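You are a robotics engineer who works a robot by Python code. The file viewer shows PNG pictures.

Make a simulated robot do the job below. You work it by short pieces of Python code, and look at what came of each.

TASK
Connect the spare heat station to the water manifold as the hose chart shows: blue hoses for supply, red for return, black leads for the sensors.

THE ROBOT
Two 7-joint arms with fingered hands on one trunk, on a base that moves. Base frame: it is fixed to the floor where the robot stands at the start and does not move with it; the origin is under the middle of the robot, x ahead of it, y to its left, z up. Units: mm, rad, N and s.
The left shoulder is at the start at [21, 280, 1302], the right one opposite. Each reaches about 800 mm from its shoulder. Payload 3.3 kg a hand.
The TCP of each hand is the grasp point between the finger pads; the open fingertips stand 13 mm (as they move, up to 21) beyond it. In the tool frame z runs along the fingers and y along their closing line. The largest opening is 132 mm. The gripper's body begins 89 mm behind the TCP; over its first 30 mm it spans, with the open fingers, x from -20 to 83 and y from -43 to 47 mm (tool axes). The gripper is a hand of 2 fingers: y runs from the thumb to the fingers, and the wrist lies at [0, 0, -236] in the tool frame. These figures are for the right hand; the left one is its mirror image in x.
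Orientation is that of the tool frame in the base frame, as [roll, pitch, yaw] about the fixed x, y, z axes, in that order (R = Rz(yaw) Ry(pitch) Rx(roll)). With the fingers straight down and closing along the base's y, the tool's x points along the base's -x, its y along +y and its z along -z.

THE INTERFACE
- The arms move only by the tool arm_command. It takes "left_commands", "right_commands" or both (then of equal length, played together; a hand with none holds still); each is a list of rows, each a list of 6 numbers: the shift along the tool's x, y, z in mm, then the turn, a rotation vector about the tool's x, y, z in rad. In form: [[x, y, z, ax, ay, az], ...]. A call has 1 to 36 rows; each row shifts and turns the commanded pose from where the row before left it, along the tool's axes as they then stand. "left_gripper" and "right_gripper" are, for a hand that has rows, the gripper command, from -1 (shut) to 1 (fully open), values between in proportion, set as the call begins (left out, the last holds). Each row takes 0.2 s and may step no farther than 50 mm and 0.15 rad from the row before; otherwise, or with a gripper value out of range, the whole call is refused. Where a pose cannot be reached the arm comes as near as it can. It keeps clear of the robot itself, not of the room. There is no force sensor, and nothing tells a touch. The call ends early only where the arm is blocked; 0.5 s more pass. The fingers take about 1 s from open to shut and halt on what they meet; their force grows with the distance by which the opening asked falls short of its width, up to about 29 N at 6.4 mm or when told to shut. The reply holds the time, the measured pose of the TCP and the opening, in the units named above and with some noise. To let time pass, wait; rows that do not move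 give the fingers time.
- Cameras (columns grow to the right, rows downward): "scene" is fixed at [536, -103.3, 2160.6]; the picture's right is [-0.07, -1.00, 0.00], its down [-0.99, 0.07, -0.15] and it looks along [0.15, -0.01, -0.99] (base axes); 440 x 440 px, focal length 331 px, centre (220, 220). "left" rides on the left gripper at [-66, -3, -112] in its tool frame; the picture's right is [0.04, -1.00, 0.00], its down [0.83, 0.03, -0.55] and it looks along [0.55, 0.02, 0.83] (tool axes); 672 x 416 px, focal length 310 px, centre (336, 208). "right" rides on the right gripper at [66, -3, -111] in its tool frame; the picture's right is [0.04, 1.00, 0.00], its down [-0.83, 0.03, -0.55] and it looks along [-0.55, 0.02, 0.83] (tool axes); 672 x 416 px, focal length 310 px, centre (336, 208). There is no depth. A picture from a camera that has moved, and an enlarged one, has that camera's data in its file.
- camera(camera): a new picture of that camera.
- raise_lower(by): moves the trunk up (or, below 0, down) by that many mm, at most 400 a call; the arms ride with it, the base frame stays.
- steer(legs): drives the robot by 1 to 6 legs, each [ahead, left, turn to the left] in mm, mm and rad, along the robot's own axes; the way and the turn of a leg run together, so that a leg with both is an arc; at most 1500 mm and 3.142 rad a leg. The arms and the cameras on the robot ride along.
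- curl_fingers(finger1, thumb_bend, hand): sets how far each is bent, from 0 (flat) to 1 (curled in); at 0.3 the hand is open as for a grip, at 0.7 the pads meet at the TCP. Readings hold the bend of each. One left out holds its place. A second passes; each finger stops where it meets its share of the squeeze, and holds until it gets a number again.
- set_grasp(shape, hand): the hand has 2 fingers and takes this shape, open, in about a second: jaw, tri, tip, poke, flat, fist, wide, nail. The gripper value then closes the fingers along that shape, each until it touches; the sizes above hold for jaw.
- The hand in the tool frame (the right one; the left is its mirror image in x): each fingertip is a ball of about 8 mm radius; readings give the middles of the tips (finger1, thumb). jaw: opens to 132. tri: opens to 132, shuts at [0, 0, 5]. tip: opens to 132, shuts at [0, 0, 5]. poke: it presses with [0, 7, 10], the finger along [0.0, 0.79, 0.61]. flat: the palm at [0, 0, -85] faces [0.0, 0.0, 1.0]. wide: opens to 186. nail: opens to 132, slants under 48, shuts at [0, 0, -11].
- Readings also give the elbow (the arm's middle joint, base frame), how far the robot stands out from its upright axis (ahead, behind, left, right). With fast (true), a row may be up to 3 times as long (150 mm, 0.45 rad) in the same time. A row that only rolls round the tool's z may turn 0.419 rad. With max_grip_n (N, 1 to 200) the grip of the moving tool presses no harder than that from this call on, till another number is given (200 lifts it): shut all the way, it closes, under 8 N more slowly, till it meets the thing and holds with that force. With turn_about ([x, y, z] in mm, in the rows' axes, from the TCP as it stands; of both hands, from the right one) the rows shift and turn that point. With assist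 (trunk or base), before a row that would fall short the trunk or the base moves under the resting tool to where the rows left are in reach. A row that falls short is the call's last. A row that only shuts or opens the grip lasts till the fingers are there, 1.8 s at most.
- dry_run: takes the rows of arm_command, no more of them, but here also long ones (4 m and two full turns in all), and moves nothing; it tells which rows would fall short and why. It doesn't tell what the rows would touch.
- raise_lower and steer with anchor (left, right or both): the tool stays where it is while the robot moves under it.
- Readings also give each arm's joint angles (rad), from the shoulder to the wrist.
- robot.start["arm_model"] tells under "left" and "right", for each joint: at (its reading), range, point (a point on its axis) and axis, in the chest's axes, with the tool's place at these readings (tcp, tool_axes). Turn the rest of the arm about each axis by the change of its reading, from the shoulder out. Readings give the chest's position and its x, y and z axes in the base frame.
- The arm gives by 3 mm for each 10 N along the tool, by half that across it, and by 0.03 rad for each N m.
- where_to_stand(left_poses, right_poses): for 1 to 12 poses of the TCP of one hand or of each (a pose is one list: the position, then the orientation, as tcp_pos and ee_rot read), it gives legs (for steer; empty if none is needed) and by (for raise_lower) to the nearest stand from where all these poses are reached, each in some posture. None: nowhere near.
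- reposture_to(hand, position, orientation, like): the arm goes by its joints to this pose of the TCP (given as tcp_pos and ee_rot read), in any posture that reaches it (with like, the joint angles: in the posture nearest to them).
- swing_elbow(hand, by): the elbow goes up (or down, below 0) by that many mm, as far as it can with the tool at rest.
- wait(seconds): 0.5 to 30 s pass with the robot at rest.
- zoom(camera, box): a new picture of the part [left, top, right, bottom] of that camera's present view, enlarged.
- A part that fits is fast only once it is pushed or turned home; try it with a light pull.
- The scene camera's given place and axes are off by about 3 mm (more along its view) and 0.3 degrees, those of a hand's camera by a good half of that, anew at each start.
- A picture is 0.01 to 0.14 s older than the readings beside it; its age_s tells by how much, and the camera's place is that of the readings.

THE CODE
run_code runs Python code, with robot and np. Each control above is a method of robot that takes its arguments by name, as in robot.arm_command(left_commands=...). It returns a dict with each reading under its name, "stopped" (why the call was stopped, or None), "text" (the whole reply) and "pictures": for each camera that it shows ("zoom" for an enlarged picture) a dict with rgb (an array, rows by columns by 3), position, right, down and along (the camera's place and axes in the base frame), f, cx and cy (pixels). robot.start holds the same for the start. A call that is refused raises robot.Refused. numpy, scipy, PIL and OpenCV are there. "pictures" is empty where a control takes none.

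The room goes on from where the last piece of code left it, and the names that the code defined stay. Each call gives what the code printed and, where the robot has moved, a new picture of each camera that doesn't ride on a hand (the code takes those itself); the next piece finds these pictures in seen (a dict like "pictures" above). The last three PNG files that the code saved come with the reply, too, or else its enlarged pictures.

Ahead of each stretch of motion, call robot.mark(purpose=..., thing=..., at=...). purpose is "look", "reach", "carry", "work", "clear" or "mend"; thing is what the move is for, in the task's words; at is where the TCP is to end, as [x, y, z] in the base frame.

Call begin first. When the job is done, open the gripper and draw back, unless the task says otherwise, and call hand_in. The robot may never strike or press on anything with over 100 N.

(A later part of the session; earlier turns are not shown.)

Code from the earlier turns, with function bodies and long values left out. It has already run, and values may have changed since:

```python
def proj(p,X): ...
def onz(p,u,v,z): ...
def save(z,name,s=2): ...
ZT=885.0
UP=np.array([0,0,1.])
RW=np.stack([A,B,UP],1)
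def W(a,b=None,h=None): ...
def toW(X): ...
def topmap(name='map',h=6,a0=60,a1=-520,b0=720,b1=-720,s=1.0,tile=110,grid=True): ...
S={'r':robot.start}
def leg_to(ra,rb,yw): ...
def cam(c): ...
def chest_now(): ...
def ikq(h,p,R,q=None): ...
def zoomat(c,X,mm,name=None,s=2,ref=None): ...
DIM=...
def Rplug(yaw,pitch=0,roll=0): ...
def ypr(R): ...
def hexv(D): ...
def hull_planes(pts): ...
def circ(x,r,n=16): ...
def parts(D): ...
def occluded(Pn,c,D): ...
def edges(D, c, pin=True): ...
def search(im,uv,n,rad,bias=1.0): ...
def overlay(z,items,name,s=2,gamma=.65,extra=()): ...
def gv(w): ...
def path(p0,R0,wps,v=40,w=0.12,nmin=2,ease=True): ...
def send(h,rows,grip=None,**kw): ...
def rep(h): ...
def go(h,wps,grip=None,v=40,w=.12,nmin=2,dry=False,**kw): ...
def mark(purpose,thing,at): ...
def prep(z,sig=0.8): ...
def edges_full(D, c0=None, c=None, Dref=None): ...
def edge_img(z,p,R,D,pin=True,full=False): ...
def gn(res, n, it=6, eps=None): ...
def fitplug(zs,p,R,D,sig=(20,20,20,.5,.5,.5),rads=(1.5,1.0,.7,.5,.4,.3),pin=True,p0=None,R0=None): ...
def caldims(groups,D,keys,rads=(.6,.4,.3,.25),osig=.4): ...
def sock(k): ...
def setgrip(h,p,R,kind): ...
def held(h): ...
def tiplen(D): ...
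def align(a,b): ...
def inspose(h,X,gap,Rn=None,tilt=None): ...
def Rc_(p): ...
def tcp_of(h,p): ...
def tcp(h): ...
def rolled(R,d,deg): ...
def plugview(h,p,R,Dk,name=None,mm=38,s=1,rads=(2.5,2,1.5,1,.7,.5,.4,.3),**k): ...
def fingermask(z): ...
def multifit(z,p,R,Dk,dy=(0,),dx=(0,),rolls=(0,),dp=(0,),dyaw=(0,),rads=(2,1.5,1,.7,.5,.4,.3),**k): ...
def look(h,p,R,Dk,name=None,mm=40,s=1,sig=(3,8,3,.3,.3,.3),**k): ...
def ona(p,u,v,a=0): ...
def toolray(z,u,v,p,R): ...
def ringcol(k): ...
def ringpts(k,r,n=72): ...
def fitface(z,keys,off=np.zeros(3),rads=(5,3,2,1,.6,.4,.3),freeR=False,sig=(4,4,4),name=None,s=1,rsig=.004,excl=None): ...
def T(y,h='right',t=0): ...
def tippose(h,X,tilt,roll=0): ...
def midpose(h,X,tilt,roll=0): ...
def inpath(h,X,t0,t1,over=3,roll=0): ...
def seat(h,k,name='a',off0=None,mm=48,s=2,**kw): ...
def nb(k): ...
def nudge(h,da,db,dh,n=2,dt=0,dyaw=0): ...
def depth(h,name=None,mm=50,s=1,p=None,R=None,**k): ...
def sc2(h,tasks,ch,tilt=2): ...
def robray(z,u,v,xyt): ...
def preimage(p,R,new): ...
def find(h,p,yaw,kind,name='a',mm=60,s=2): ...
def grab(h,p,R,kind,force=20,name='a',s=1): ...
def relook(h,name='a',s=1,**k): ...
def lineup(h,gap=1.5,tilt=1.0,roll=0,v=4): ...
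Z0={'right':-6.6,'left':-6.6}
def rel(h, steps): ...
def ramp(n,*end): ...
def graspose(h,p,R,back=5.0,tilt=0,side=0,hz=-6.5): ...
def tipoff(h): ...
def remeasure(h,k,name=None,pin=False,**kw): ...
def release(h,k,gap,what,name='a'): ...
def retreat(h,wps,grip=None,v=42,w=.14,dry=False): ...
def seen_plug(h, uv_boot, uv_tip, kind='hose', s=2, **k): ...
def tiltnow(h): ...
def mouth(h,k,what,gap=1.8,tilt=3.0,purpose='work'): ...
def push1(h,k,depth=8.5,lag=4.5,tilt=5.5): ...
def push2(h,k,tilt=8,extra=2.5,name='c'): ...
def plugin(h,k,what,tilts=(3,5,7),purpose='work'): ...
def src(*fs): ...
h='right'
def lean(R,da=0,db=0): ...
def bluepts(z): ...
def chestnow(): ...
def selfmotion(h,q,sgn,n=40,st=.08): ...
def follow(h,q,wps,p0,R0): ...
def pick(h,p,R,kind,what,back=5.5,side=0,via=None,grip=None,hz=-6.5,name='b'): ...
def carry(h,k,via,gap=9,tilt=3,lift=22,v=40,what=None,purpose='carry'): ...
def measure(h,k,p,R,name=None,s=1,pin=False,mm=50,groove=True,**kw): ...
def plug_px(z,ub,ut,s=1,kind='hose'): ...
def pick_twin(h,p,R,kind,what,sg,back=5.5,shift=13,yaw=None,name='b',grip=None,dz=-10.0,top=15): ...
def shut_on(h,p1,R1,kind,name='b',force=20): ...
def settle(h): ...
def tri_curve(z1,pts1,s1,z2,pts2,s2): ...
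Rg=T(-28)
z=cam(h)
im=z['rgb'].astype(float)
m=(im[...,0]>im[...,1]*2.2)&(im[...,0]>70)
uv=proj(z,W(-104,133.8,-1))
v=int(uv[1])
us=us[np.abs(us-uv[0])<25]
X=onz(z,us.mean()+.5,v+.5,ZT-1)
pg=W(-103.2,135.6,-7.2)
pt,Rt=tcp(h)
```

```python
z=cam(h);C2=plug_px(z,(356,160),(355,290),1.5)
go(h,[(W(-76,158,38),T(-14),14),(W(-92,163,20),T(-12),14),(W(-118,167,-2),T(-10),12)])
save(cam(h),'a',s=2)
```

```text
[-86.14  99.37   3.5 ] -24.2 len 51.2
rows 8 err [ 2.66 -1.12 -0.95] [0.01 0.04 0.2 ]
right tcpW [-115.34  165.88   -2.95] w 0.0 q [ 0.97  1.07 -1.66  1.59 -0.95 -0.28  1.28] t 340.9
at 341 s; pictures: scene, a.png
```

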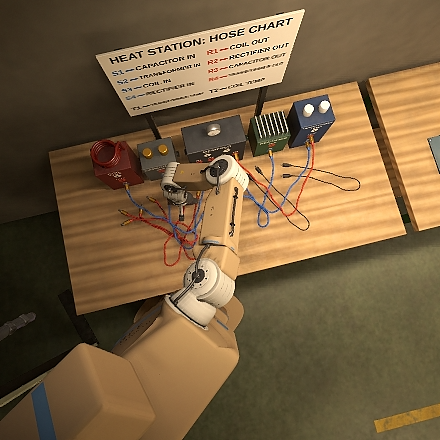

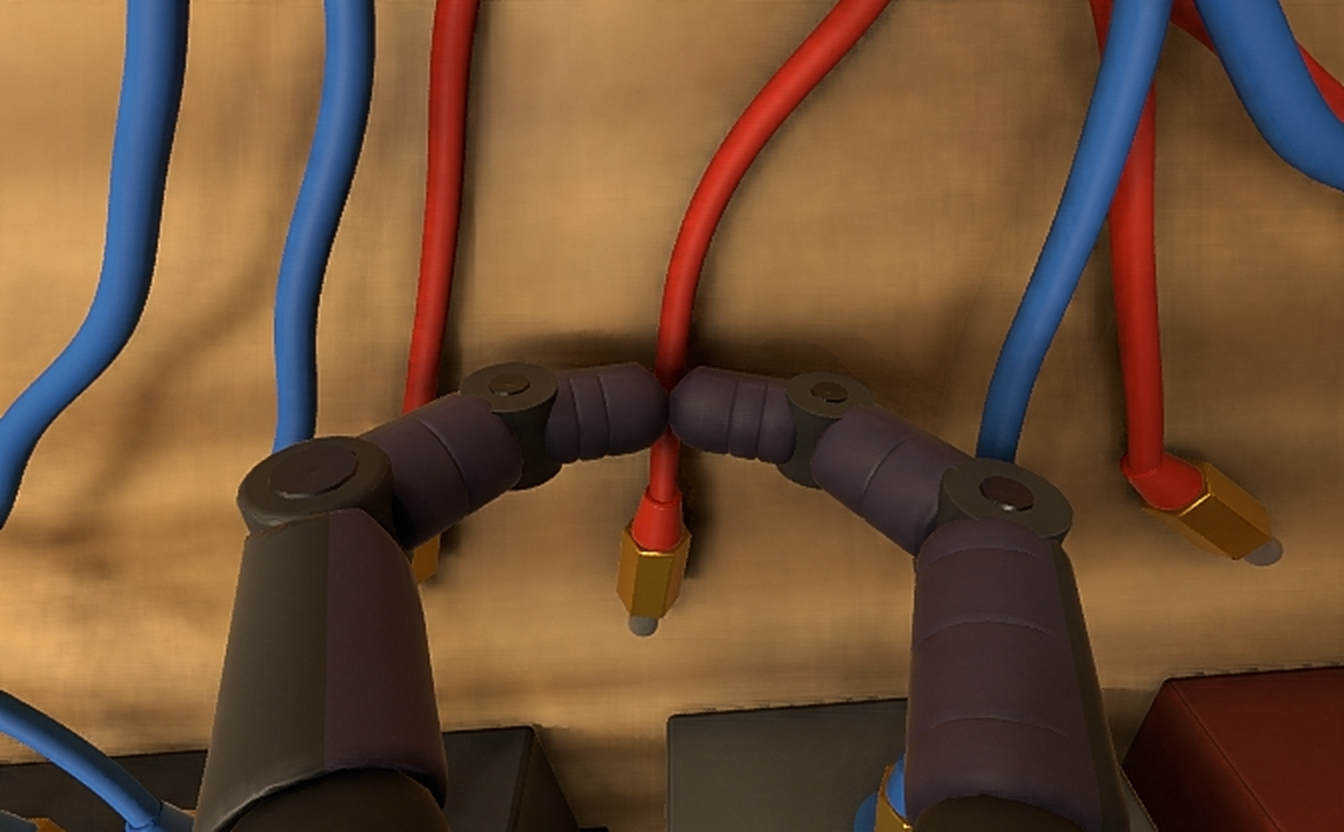

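```python
z=cam(h);p,R=plug_px(z,(663,495),(643,628),2)
pt,Rt=tcp(h);pg,Rg=graspose(h,p,R)
mark('reach','second red hose, first plug',pg)
send(h,[[0]*6],grip=24,max_grip_n=20)
go(h,[(pt+UP*16+Rt@[-8,0,0],Rt,12),(pg+UP*27,Rg,22)])
save(cam(h),'b',s=2)
p,R,q=find(h,p,ypr(R)[0],'hose',name='a',s=1)
```

```text
[-69.19 154.92   3.5 ] -14.5 len 46.3
rows 5 err [-0.68  2.84  1.1 ] [ 0.22  0.04 -0.09]
right tcpW [-74.58 159.49  21.6 ] w 23.6 q [ 1.04  1.08 -1.61  1.47 -1.03 -0.19  1.26] t 343.6
found [-73.59 158.2    4.93] [-12.15   8.23 -11.33] q 0.23
at 344 s; pictures: scene, b.png, a.png
```

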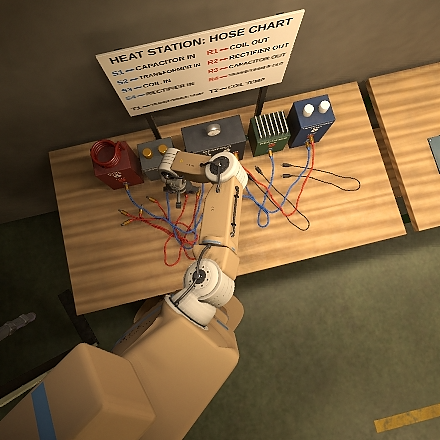

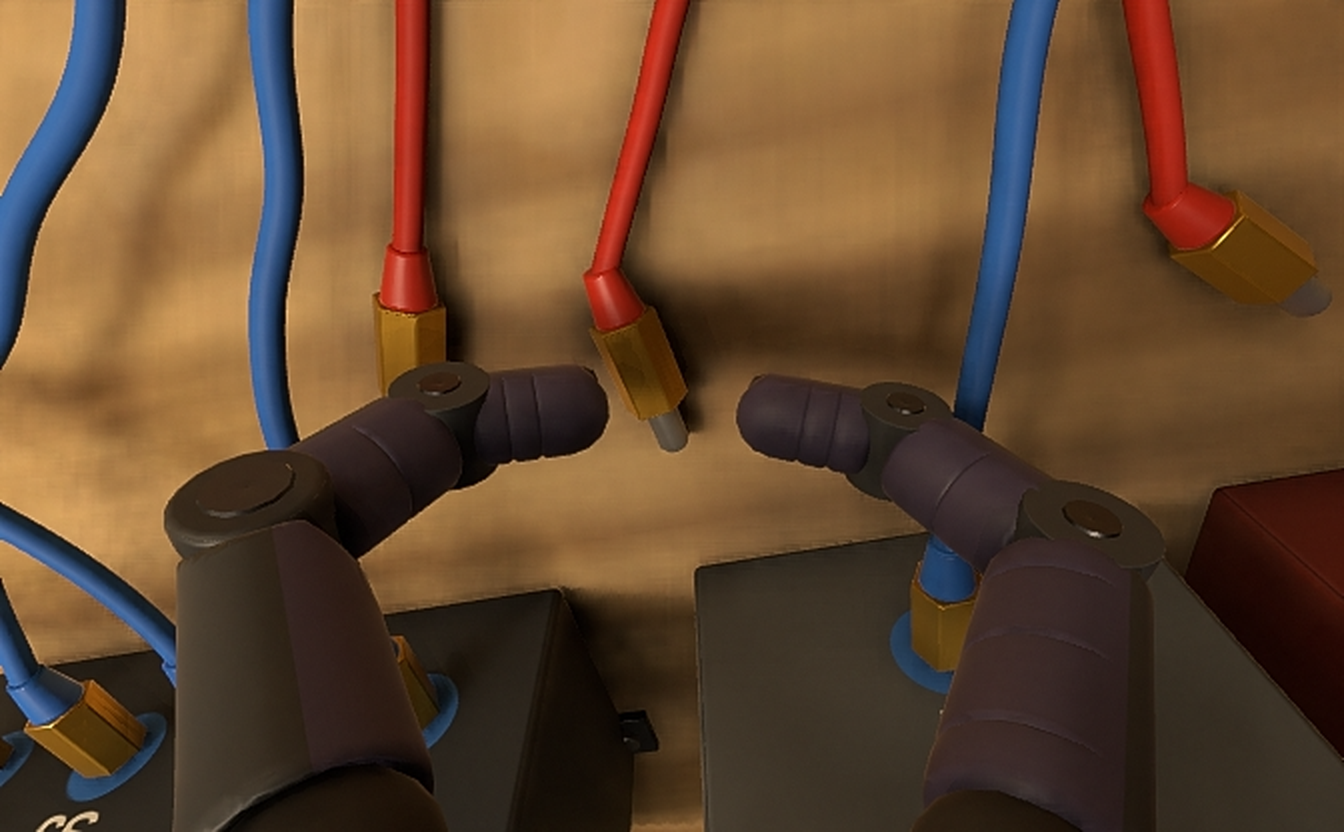

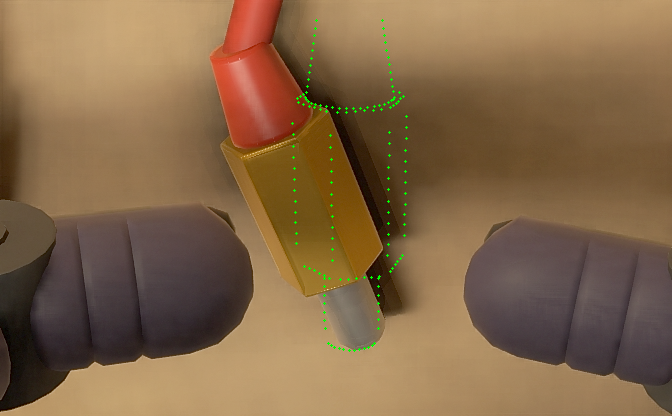

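```python
p,R,q=seen_plug(h,(603,275),(673,443),name=None)
if q>.45:
    res=pick_twin(h,p,R,'hose','second red hose, first plug',+1,shift=9,dz=-10.5,top=13,yaw=ypr(R)[0]-3)
    save(cam(h),'a',s=1)
```

```text
found [-72.24 151.22   4.77] [ 7.46 -0.    0.67] q 0.56
rows 9 err [-0.92 -2.92  0.91] [-0.24 -0.19 -0.32]
right tcpW [-79.35 157.06  -4.82] w 23.7 q [ 1.    1.04 -1.66  1.41 -0.95 -0.19  0.92] t 346.2
plug [-73.15 154.65   5.22] [14.72 -1.85  0.04] q 0.52 in tool [ -6.04  -2.9  -10.01]
plug [-73.34 155.76   4.84] [16.94 -1.8   0.06] q 0.47 in tool [-4.64 -0.18 -9.1 ]
right tcpW [-77.97 155.56  -4.27] w 12.5 q [ 1.    1.05 -1.66  1.41 -0.95 -0.19  0.92] t 347.4
at 347 s; pictures: scene, b.png, a.png
```

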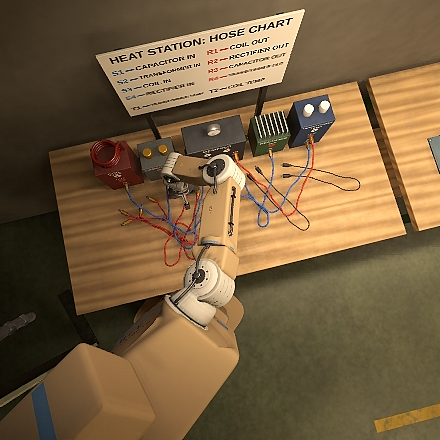

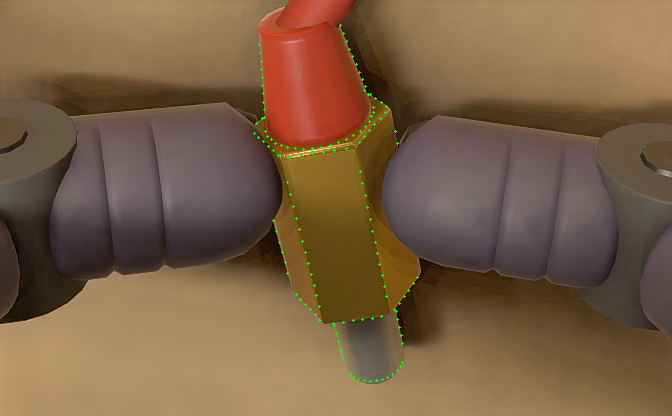

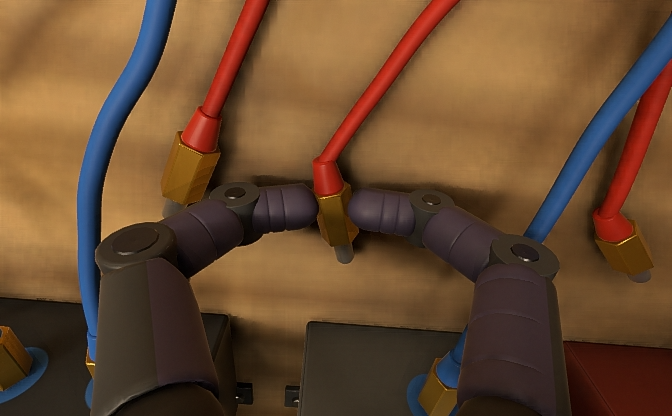

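```python
p,R=held(h);pg,Rg=graspose(h,p,R,back=5.8,hz=-6.3)
go(h,[(pg,Rg,8)],grip=22,nmin=3)
p1,R1,q=look(h,p,R,DIM['hose'],'a',mm=48,dy=(-1.5,1.5),dyaw=(-5,0,5));pt,Rt=tcp(h);l=Rt.T@(p1-pt);print(ypr(R1)[0]-ypr(Rg@T(0).T@Rplug(0))[0])
if l[2]<-8.5 and q>.4: res=shut_on(h,p1,R1,'hose')
```

```text
rows 4 err [ 0.01 -0.16 -1.59] [-0.12 -0.15 -0.01]
right tcpW [-79.02 154.39  -7.89] w 21.4 q [ 1.01  1.04 -1.7   1.41 -0.92 -0.18  0.7 ] t 348.6
plug [-72.96 155.09   3.99] [17.79 -0.32  0.67] q 0.61 in tool [ -6.02  -1.13 -11.86]
0.8520631802729355
plug [-72.74 154.41   4.74] [19.28 -1.17 18.14] q 0.51 in tool [ -5.8   -1.19 -12.23]
right tcpW [-78.61 153.85  -7.5 ] w 10.9 q [ 1.01  1.04 -1.7   1.41 -0.92 -0.18  0.7 ] t 349.9
at 350 s; pictures: scene, a.png, b.png
```

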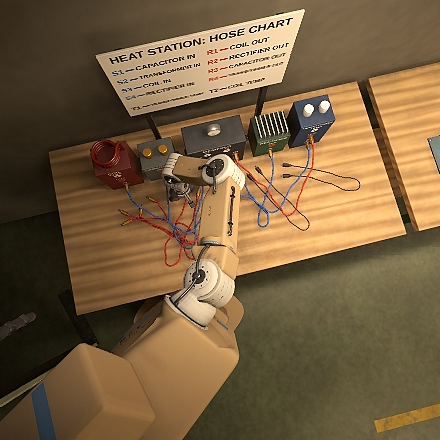

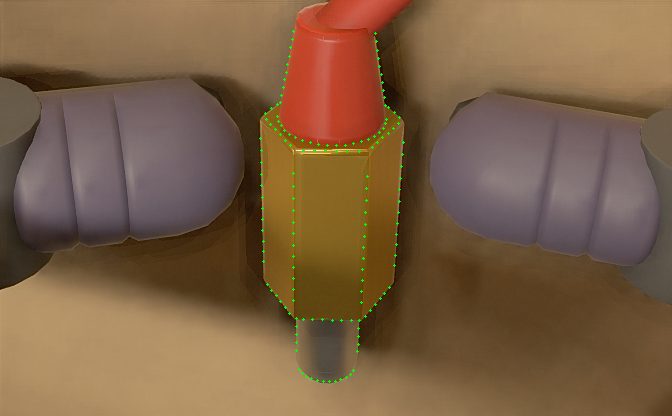

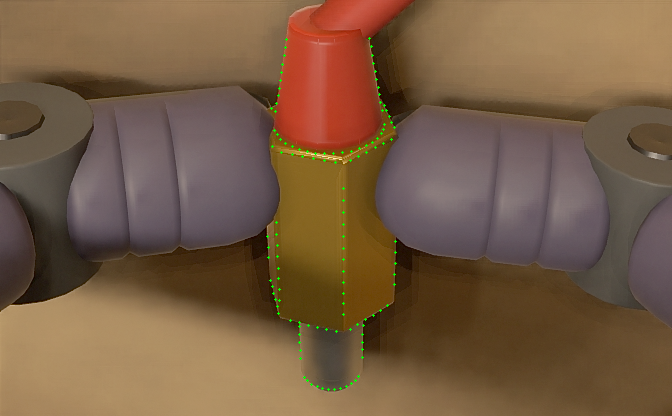

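```python
k='R2'
res=carry(h,k,[(W(-88,120,72),T(10,h,1),30),(W(-84,55,97),T(3,h,2),30)],tilt=2.5,what='second red hose to R2');print(Z0)
if res is not None and S['q']>.4:
    ok=plugin(h,k,'second red hose into R2',tilts=(2,3.5,4.5));print(ok)
```

```text
12 every row is in reach
right fingertips at the last pose, as now bent (base frame): [[900.0, -90.0, 976.0], [904.0, -115.0, 975.0]]
rows 12 err [-1.3  -0.49 -0.77] [ 0.22 -0.04  0.19]
right tcpW [-36.58  24.5   78.64] w 9.1 q [ 1.1   1.43 -1.62  1.47 -1.01 -0.04  0.7 ] t 352.9
plug [-31.25  23.98  88.17] [ 0.75  1.97 18.23] q 0.49 in tool [-5.75 -0.5  -9.29]
fingers [[-0.5, 11.5, -12.5], [0.4, -12.9, -12.2]]
face R2 off [ 4.14 -0.42 -2.93] rot [-0.25 -0.01 -0.52] Ro 12.6 n 244 inl 0.91
plug [-31.17  23.98  87.98] [ 0.72  3.21 18.38] q 0.6 in tool [-5.82 -0.5  -9.09]
>> tip-hole [-9.51  1.73 -2.84] ypr [ 0.72  3.21 18.38] hexfront [-23.14   1.56  -3.61] gap(on axis) 26.36 x in tool -5.95
{'right': -8.78856443946573, 'left': -6.6}
face R2 off [ 4.06  0.34 -2.36] rot [-0.3  -0.05 -0.47] Ro 12.6 n 211 inl 0.91
plug [-23.18  23.44  91.55] [ 0.02  1.45 18.83] q 0.48 in tool [-5.54 -0.5  -9.71]
>> tip-hole [-0.94  0.12 -1.24] ypr [ 0.02  1.45 18.83] hexfront [-14.59   0.12  -1.58] gap(on axis) 15.97 x in tool -6.12
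tilt 1.9
face R2 off [ 3.84  0.13 -3.6 ] rot [-0.15 -0.06 -0.24] Ro 12.6 n 257 inl 0.88
plug [-14.26  22.56  92.35] [ 1.12 -2.97 16.77] q 0.49 in tool [-4.65 -0.42 -9.  ]
>> tip-hole [ 8.02 -0.06 -0.98] ypr [ 1.12 -2.97 16.77] hexfront [-5.62 -0.33 -0.27] gap(on axis) 5.86 x in tool -5.08
lag 5.0 tilt 3.3
face R2 off [ 5.32 -0.67 -2.46] rot [-0.21 -0.07 -0.28] Ro 12.6 n 238 inl 0.95
plug [-7.25 22.   93.19] [ 0.32 -1.65 16.46] q 0.51 in tool [-3.96 -0.48 -9.28]
>> tip-hole [13.61 -0.18 -0.7 ] ypr [ 0.32 -1.65 16.46] hexfront [-0.04 -0.25 -0.31] gap(on axis) 0.33 x in tool -4.41
lag 7.7 tilt 4.4
right tcpW [-10.5   22.49  83.63] w 6.6 q [ 1.11  1.38 -1.6   1.35 -1.02 -0.03  0.65] t 356.3
True
at 356 s; pictures: scene, a.png, b.png, c.png
```

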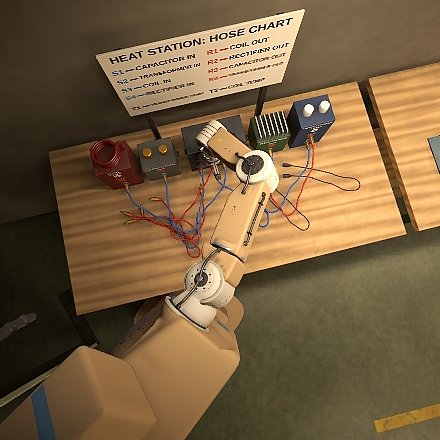

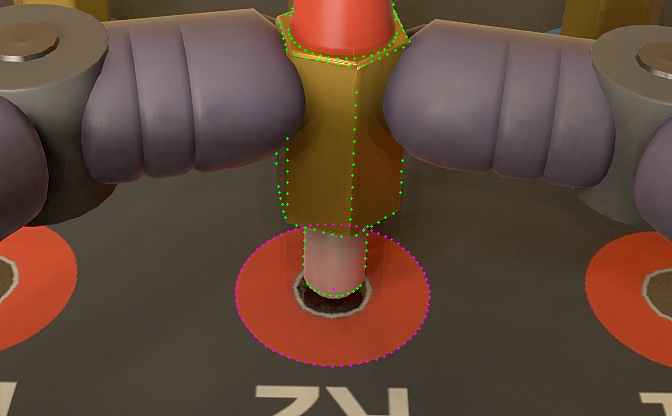

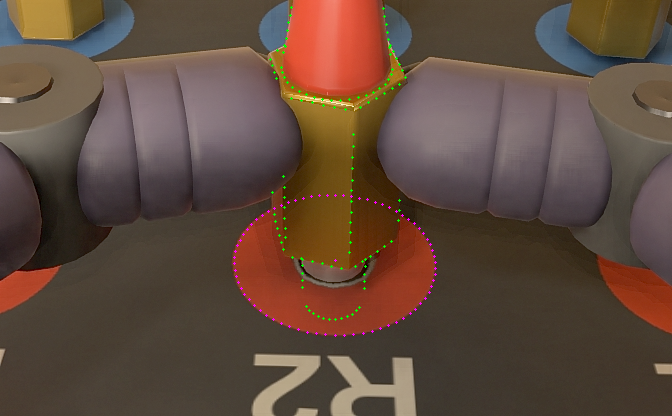

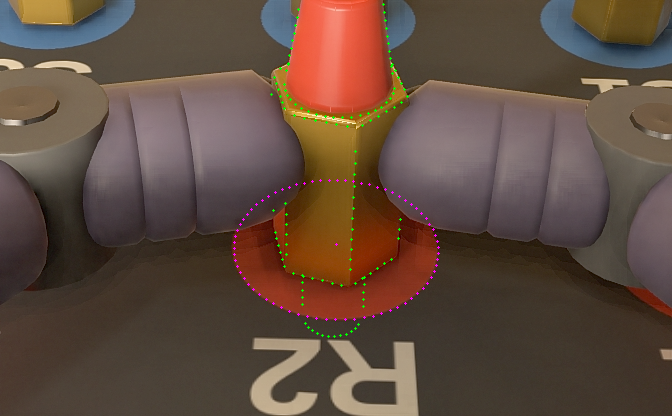

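```python
release(h,k,24,'second red hose at R2',name=None)
topmap('map',a0=20,a1=-380,b0=450,b1=-50,s=2.8,tile=74,grid=False)
save(cam(h),'a',s=1.5)
```

```text
face R2 off [ 4.17  0.21 -3.62] rot [-0.16 -0.04 -0.28] Ro 12.6 n 294 inl 0.9
plug [-8.33 23.24 91.72] [-0.48 -0.98 16.63] q 0.53 in tool [-5.2  -1.34 -9.66]
>> tip-hole [13.2  -0.19 -0.09] ypr [-0.48 -0.98 16.63] hexfront [-0.45 -0.08  0.14] gap(on axis) 0.31 x in tool -5.2
right tcpW [-12.69  24.64  81.67] w 24.4 q [ 1.1   1.4  -1.6   1.39 -1.   -0.04  0.67] t 358.3
at 358 s; pictures: scene, map.png, a.png
```

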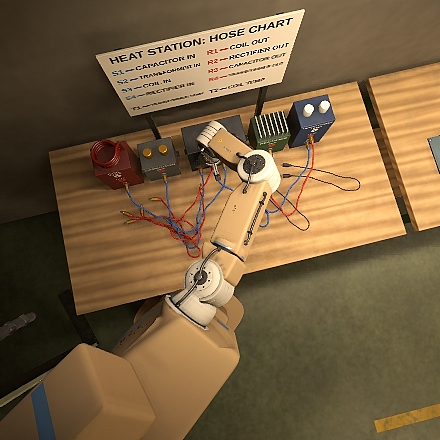

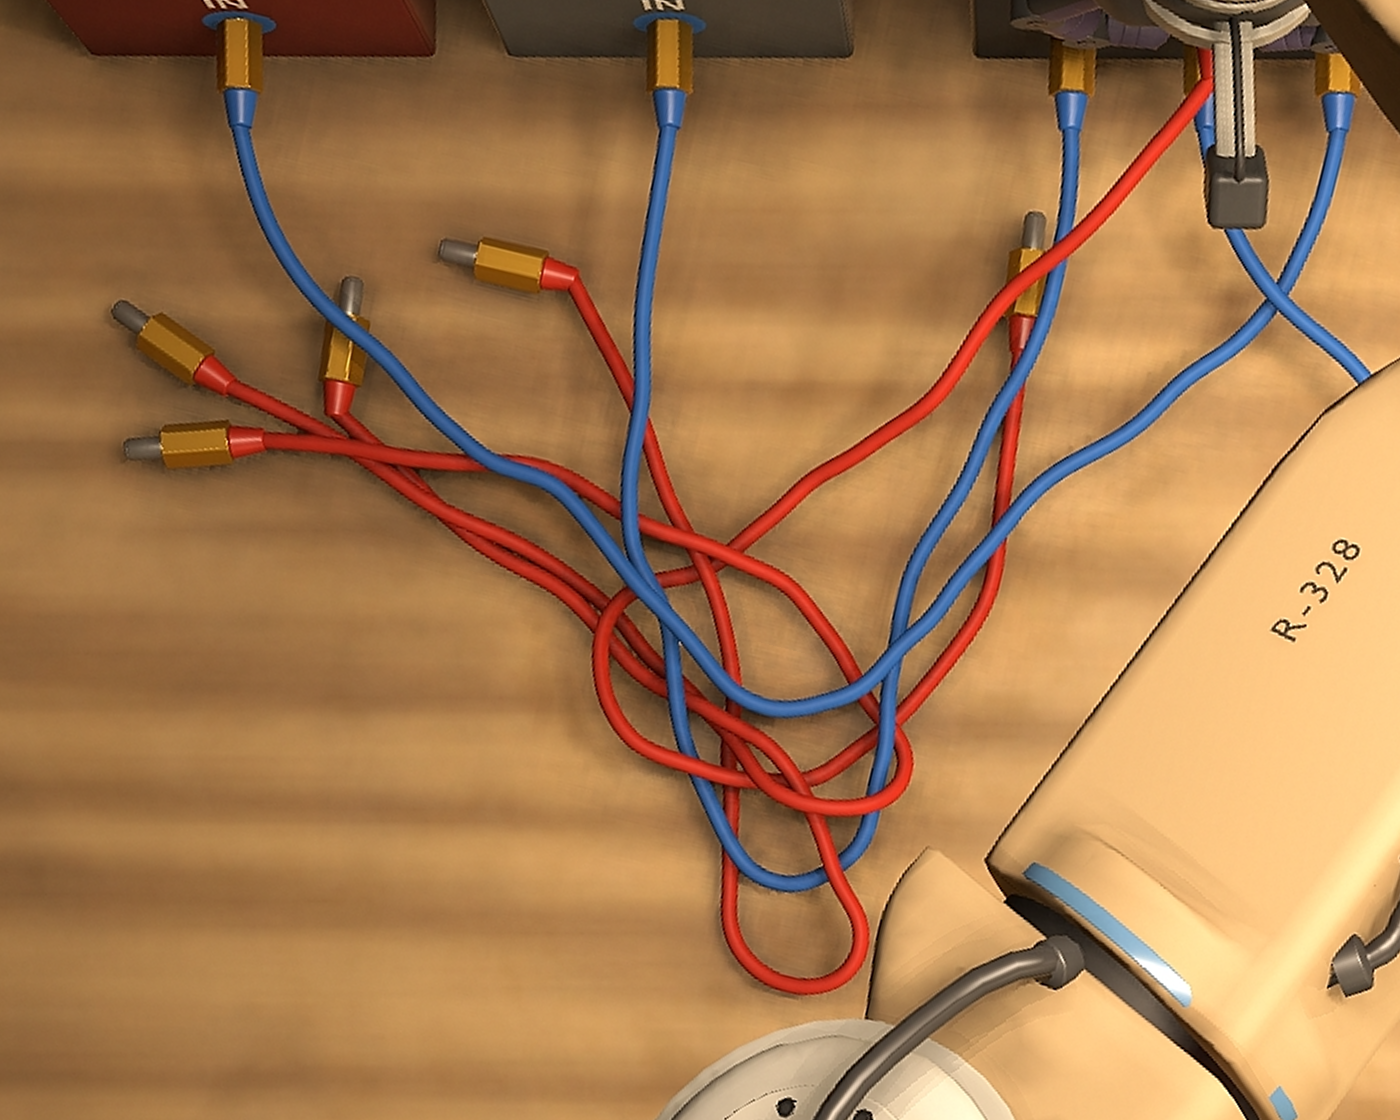

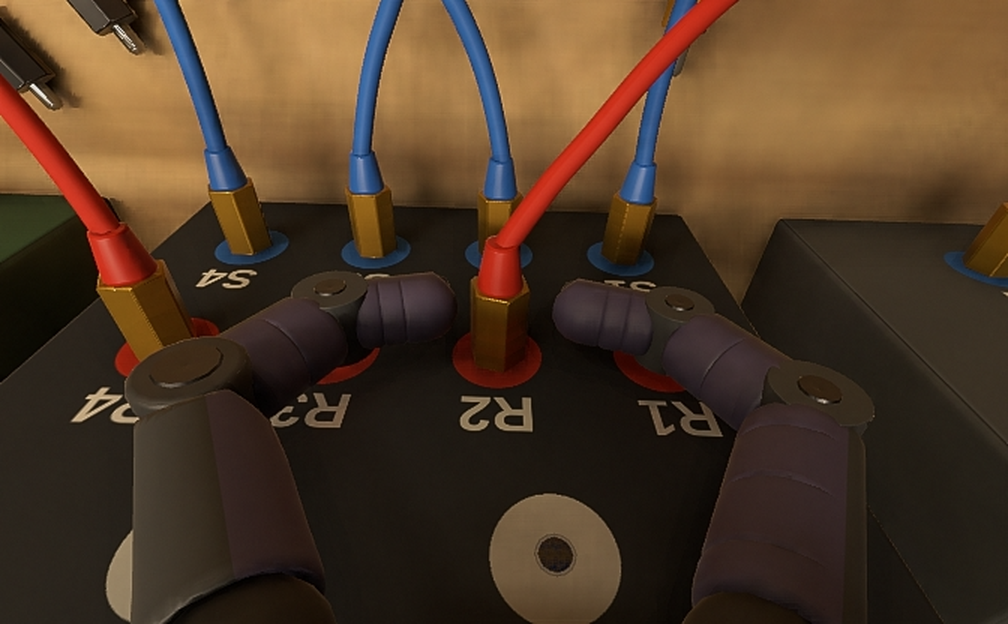

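```python
p0=W(-74.5,267.5,3.5);pg,Rg=graspose(h,p0,Rplug(82))
wp=[(W(-80,110,125),T(22),35),(W(-88,225,100),T(62),35),(pg+UP*45,Rg,25)]
r=retreat(h,wp,dry=True)
if 'every row' in r['text']:
    mark('reach','third red hose, first plug',pg)
    retreat(h,wp)
    save(cam('right'),'b',s=2)
    p,R,q=find(h,p0,82,'hose',name='a',s=1)
```

```text
15 every row is in reach
right fingertips at the last pose, as now bent (base frame): [[803.0, 125.0, 935.0], [844.0, 126.0, 935.0]]
rows 15 err [ 0.26 -0.4   0.85] [-0.27  0.33 -0.11]
right tcpW [-75.43 262.22  39.35] w 24.8 q [ 1.23  0.8  -1.74  1.37 -1.11 -0.15 -0.21] t 361.9
found [-71.08 271.53   1.09] [76.79  2.28 -1.16] q 0.56
at 362 s; pictures: scene, b.png, a.png
```

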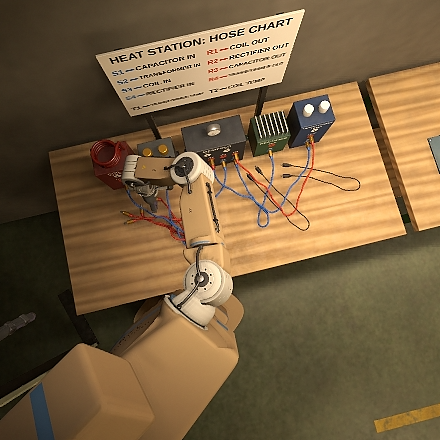

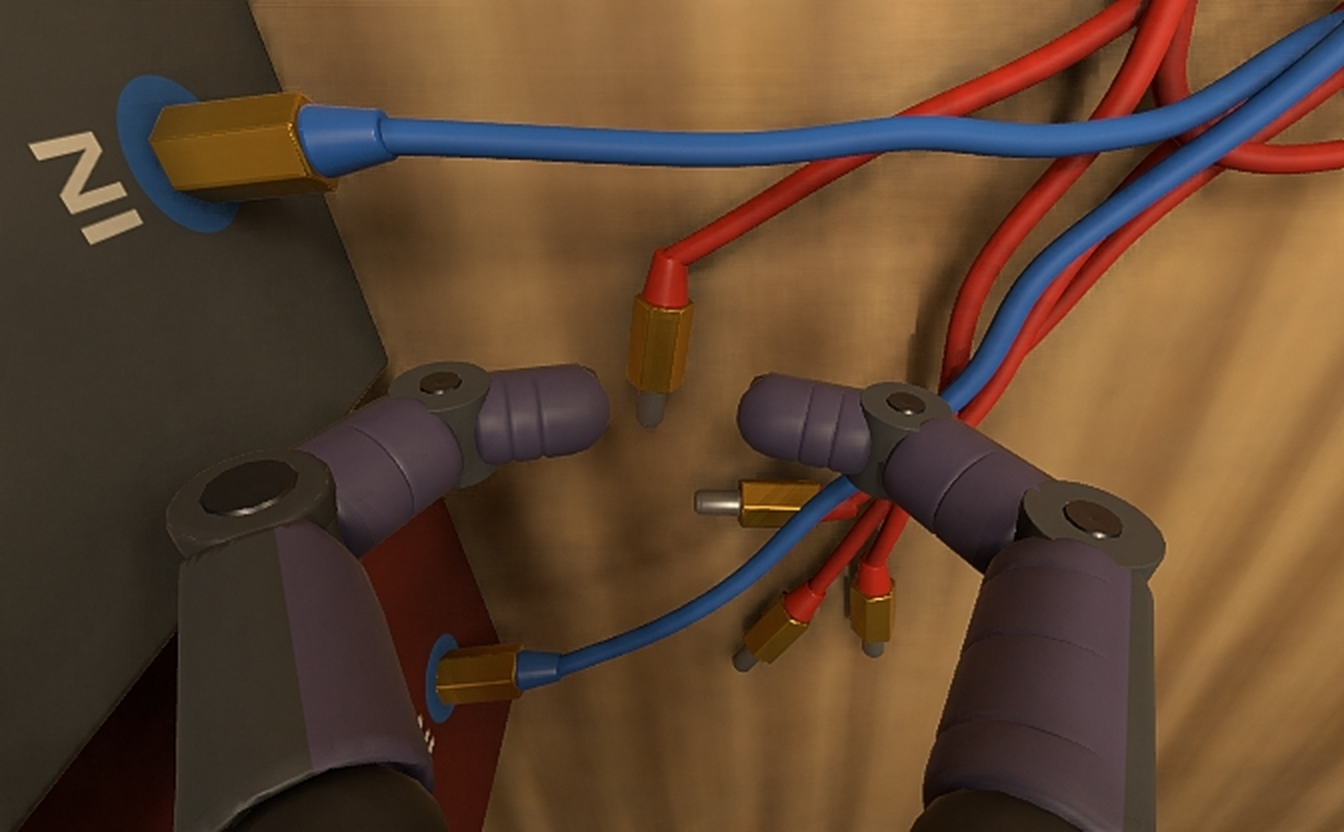

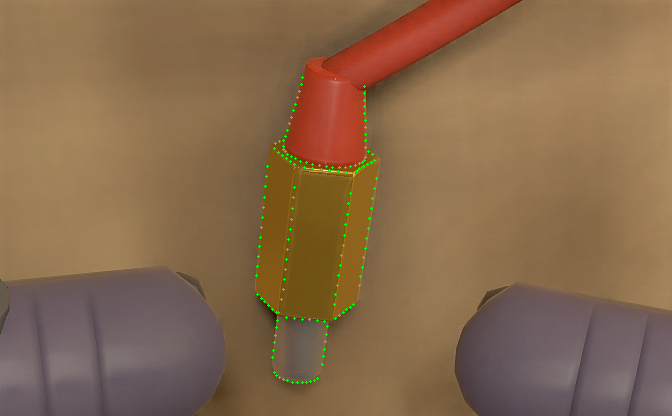

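```python
res=pick(h,p,R,'hose','third red hose, first plug',back=5.0,hz=-7.5)
if res is not None and res[2]>.42 and S['r']['right_grip_width']>5:
    k='capOUT'
    res=carry(h,k,[(W(-82,250,68),T(42,h,1),30)],tilt=1.5,what='third red hose to CAPACITOR OUT');print(Z0)
    save(cam(h),'c',s=1)
```

```text
rows 5 err [ 0.81  1.02 -0.68] [ 0.07 -0.18  0.19]
right tcpW [-71.9  267.8   -8.18] w 24.8 q [ 1.12  0.71 -1.75  1.18 -1.   -0.14 -0.22] t 363.0
plug [-70.89 270.61   1.54] [76.79  0.65  1.86] q 0.59 in tool [-2.99 -0.37 -9.72]
plug [-70.32 269.78   3.9 ] [76.51  1.04  7.34] q 0.62 in tool [-2.78 -1.32 -9.07]
right tcpW [-72.18 267.42  -5.2 ] w 9.6 q [ 1.12  0.72 -1.75  1.18 -1.   -0.14 -0.22] t 364.6
16 every row is in reach
right fingertips at the last pose, as now bent (base frame): [[871.0, 93.0, 977.0], [875.0, 69.0, 977.0]]
rows 16 err [-0.15 -0.12 -3.52] [ 0.   -0.   -0.25]
right tcpW [-32.71 211.5   79.67] w 7.7 q [ 1.17  0.96 -1.48  1.35 -1.27 -0.2   1.02] t 368.2
plug [-30.27 210.59  86.69] [-0.11  2.41  0.45] q 0.54 in tool [-2.63 -0.9  -6.96]
fingers [[0.1, 11.2, -11.1], [-0.1, -12.6, -11.8]]
face capOUT off [ 4.04  0.64 -4.19] rot [ 0.   -0.08 -0.04] Ro 12.6 n 65 inl 1.0
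plug [-30.25 210.6   86.7 ] [-0.09  2.44 -0.05] q 0.54 in tool [-2.65 -0.89 -6.96]
>> tip-hole [-8.45  0.42 -3.25] ypr [-0.09  2.44 -0.05] hexfront [-22.09   0.44  -3.83] gap(on axis) 25.2 x in tool -2.81
{'right': -6.646981536131596, 'left': -6.6}
at 368 s; pictures: scene, b.png, a.png, c.png
```

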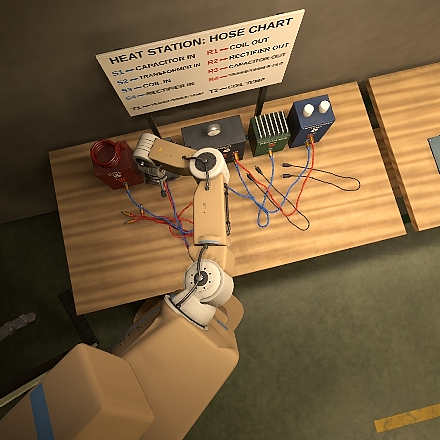

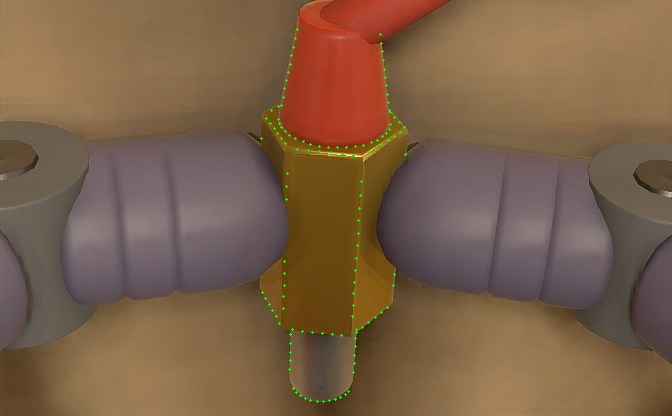

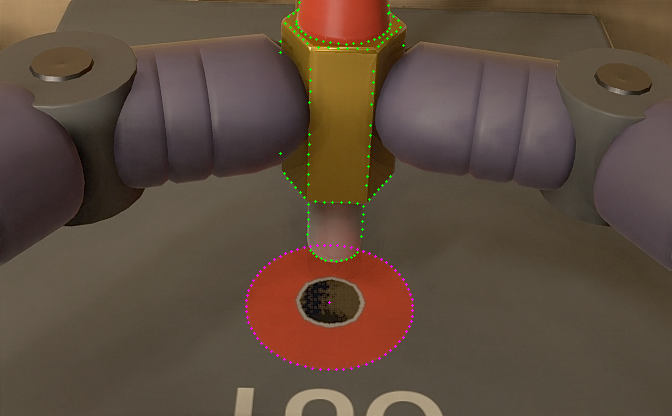

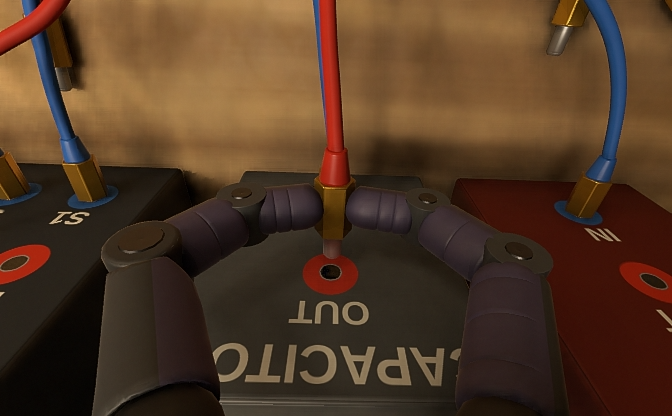

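```python
ok=plugin(h,k,'third red hose into CAPACITOR OUT',tilts=(0.5,1.5,2));print(ok)
```

```text
face capOUT off [ 4.6   1.24 -4.22] rot [ 0.   -0.05 -0.02] Ro 12.6 n 64 inl 1.0
plug [-24.01 210.06  90.52] [-0.06  1.78 -0.59] q 0.53 in tool [-2.77 -0.89 -6.75]
>> tip-hole [-2.81 -0.7   0.37] ypr [-0.06  1.78 -0.59] hexfront [-16.46  -0.68  -0.05] gap(on axis) 16.5 x in tool -2.88
tilt 0.6
face capOUT off [ 5.12  0.07 -4.5 ] rot [-0.08 -0.08 -0.02] Ro 12.6 n 65 inl 0.95
plug [-11.74 209.68  89.93] [ 0.21  0.4  -0.44] q 0.58 in tool [-2.51 -0.84 -6.28]
>> tip-hole [ 8.78  0.2  -0.3 ] ypr [ 0.21  0.4  -0.44] hexfront [-4.87  0.15 -0.4 ] gap(on axis) 5.18 x in tool -2.45
lag 4.2 tilt 0.7
face capOUT off [ 5.1   2.24 -3.23] rot [ 0.06 -0.06 -0.02] Ro 12.6 n 65 inl 1.0
plug [ -6.17 211.85  90.84] [ 0.15  0.88 -0.27] q 0.61 in tool [-1.89 -0.95 -6.27]
>> tip-hole [14.37  0.17 -0.46] ypr [ 0.15  0.88 -0.27] hexfront [ 0.72  0.14 -0.67] gap(on axis) -0.18 x in tool -1.84
lag 6.3 tilt 2.2
right tcpW [ -7.82 212.76  84.5 ] w 5.5 q [ 1.2   0.91 -1.49  1.19 -1.27 -0.16  0.92] t 371.5
True
at 371 s; pictures: scene, a.png, b.png, c.png
```

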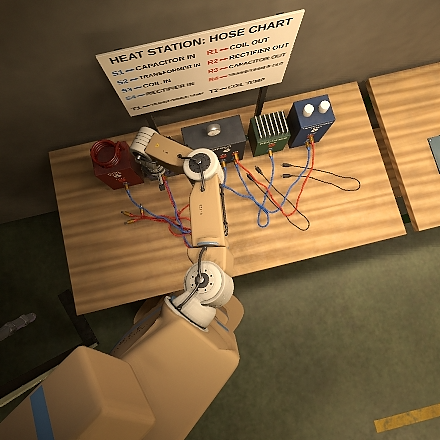

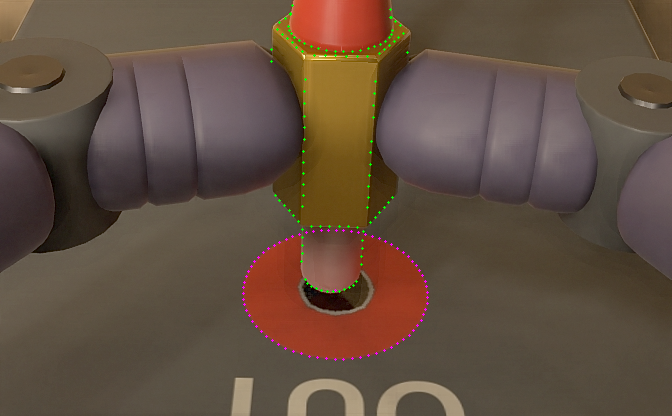

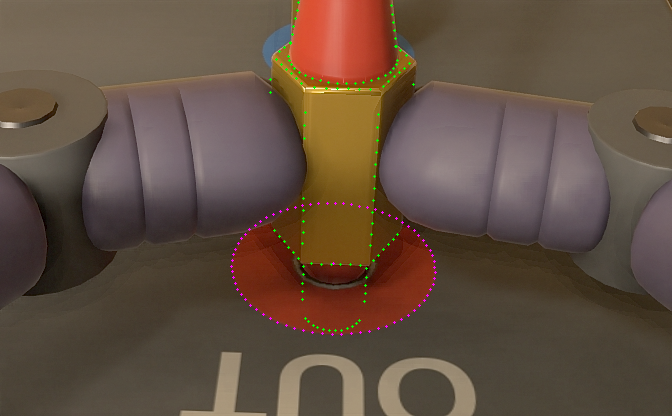

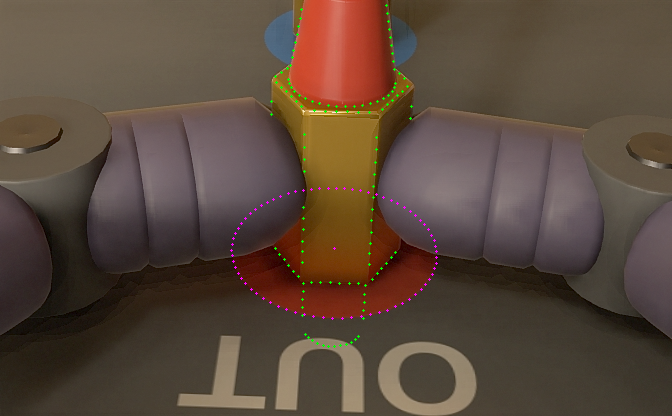

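```python
release(h,k,26,'third red hose at CAPACITOR OUT',name=None)
zs=zoomat('scene',W(-130,340,5),170,'a',s=2)
```

```text
face capOUT off [ 4.9   0.3  -3.03] rot [ 0.02 -0.12 -0.02] Ro 12.6 n 86 inl 1.0
plug [ -6.7  209.98  91.55] [ 0.35 -1.13 -0.6 ] q 0.5 in tool [-0.95 -1.27 -5.38]
>> tip-hole [14.09  0.33 -0.93] ypr [ 0.35 -1.13 -0.6 ] hexfront [ 0.44  0.25 -0.66] gap(on axis) 0.09 x in tool -0.95
right tcpW [ -7.39 211.22  86.12] w 25.4 q [ 1.2   0.93 -1.49  1.23 -1.27 -0.18  0.94] t 373.3
at 373 s; pictures: scene, a.png
```

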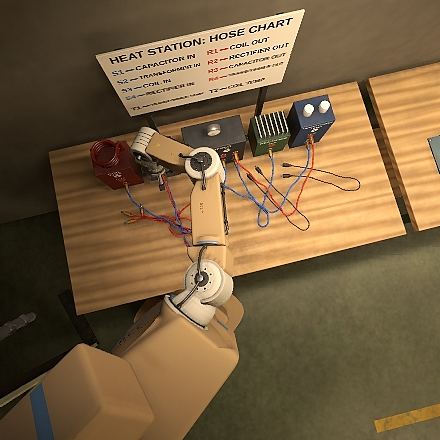

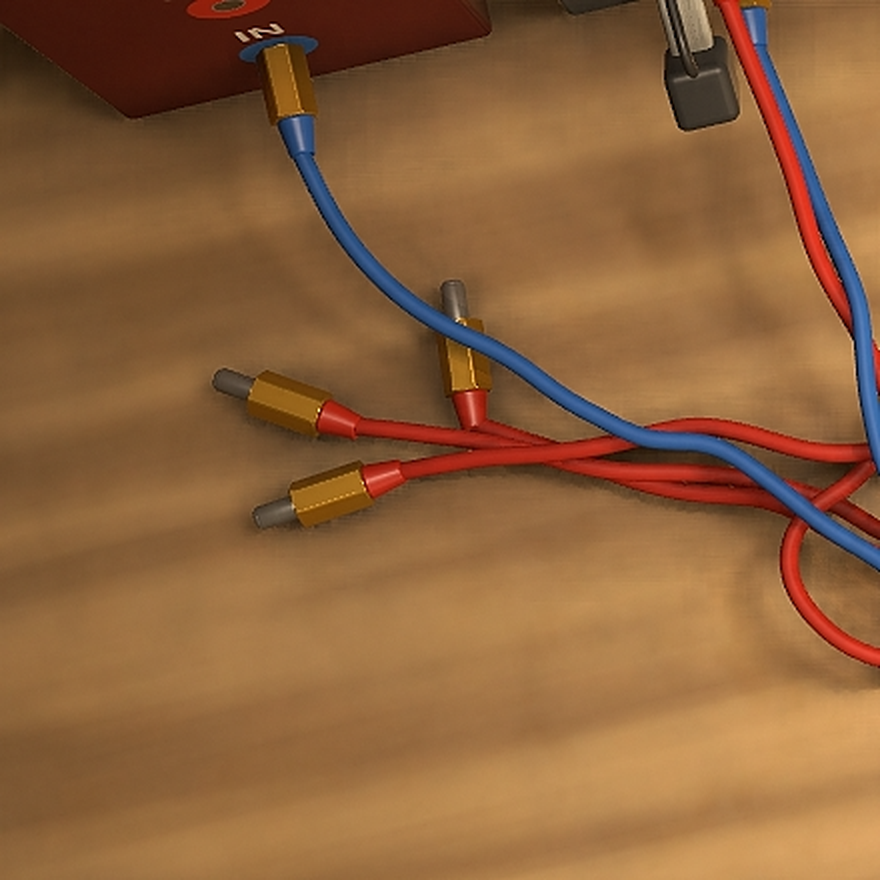

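```python
A2=plug_px(zs,(402,470),(255,518),2);A1=plug_px(zs,(358,427),(215,378),2);B1=plug_px(zs,(472,428),(452,283),2)
tg=W(-157,372,48)
wp=[(W(-85,270,125),T(30),35),(W(-140,355,90),T(75),35),(tg,T(92),25)]
r=retreat(h,wp,dry=True)
if 'every row' in r['text']:
    mark('reach','fourth red hose, first plug',W(-165,374,-7))
    pt,Rt=tcp(h);rows=path(pt,Rt,[(pt+RW@[-14,0,22],Rt,14)]+wp,42,.14)
    send(h,rows[:4]);send(h,rows[4:],grip=56);rep(h);print(S['r']['right_fingertips'])
    save(cam('right'),'b',s=2)
    A2=find(h,A2[0],ypr(A2[1])[0],'hose',name=None);A1=find(h,A1[0],ypr(A1[1])[0],'hose',name=None)
```

```text
[-137.44  378.07    3.5 ] 94.6 len 50.0
[-105.12  385.54    3.5 ] 57.2 len 50.2
[-104.    327.46    3.5 ] -4.2 len 49.0
15 every row is in reach
right fingertips at the last pose, as now bent (base frame): [[702.0, 215.0, 942.0], [744.0, 224.0, 943.0]]
right tcpW [-157.92  370.87   48.78] w 53.9 q [ 1.37  0.48 -1.96  1.48 -1.07 -0.14  0.06] t 377.2
[[-0.9, 36.3, -6.1], [0.1, -35.6, -6.6]]
found [-134.89  380.43    1.82] [95.19  1.55  1.51] q 0.59
found [-102.21  387.5     2.5 ] [56.58  0.81  1.63] q 0.63
at 377 s; pictures: scene, b.png
```

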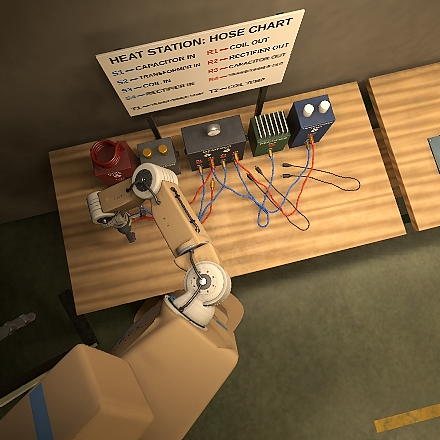

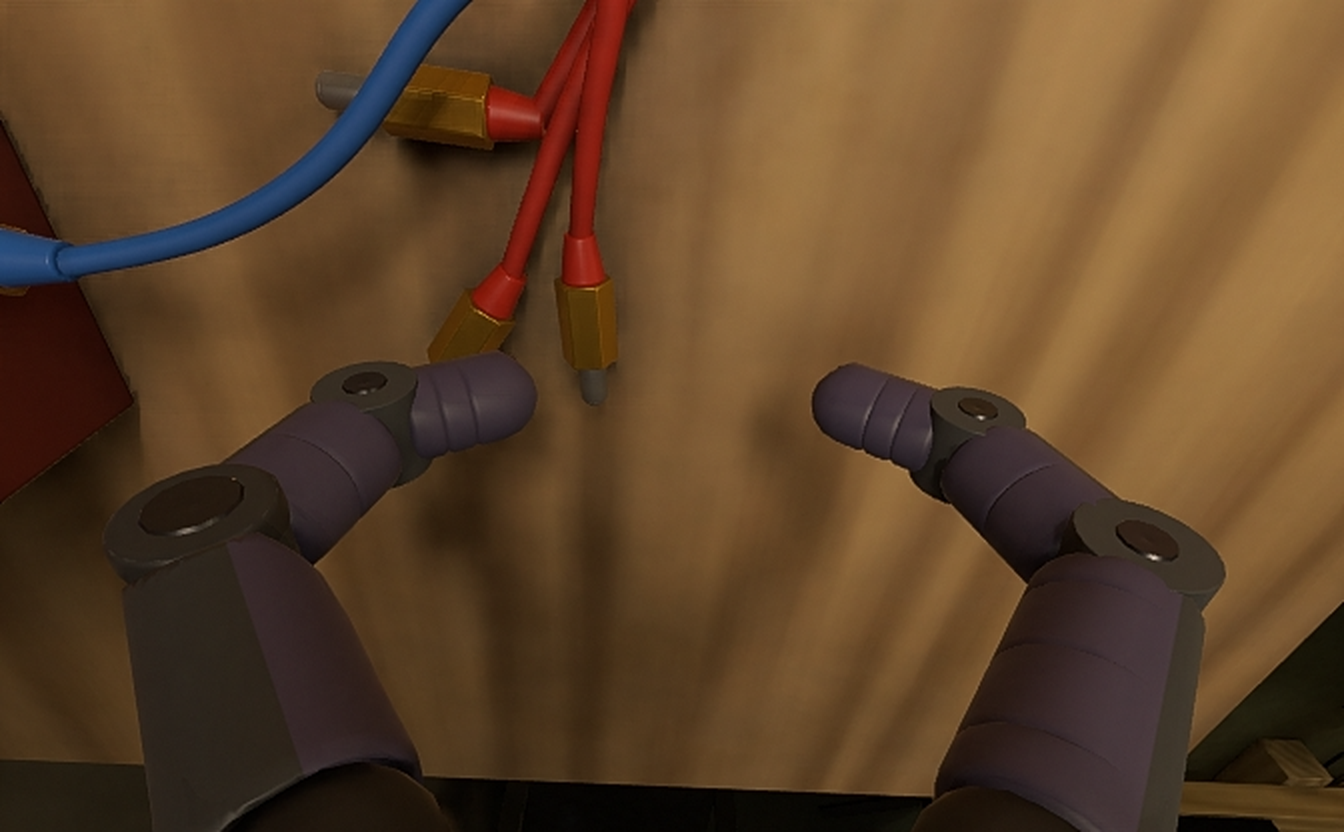

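```python
Rg=T(92)
go(h,[(W(-155.5,372,14),Rg,18),(W(-155.5,372,2.5),Rg,8),(W(-163,372.5,0),Rg,7),(W(-182,374,-.5),Rg,8)])
save(cam('right'),'b',s=2)
```

```text
rows 9 err [1.15 2.54 0.22] [ 0.2  -0.17  0.1 ]
right tcpW [-180.85  376.54   -0.28] w 55.5 q [ 1.24  0.4  -1.98  1.38 -0.98 -0.2   0.04] t 379.3
at 379 s; pictures: scene, b.png
```

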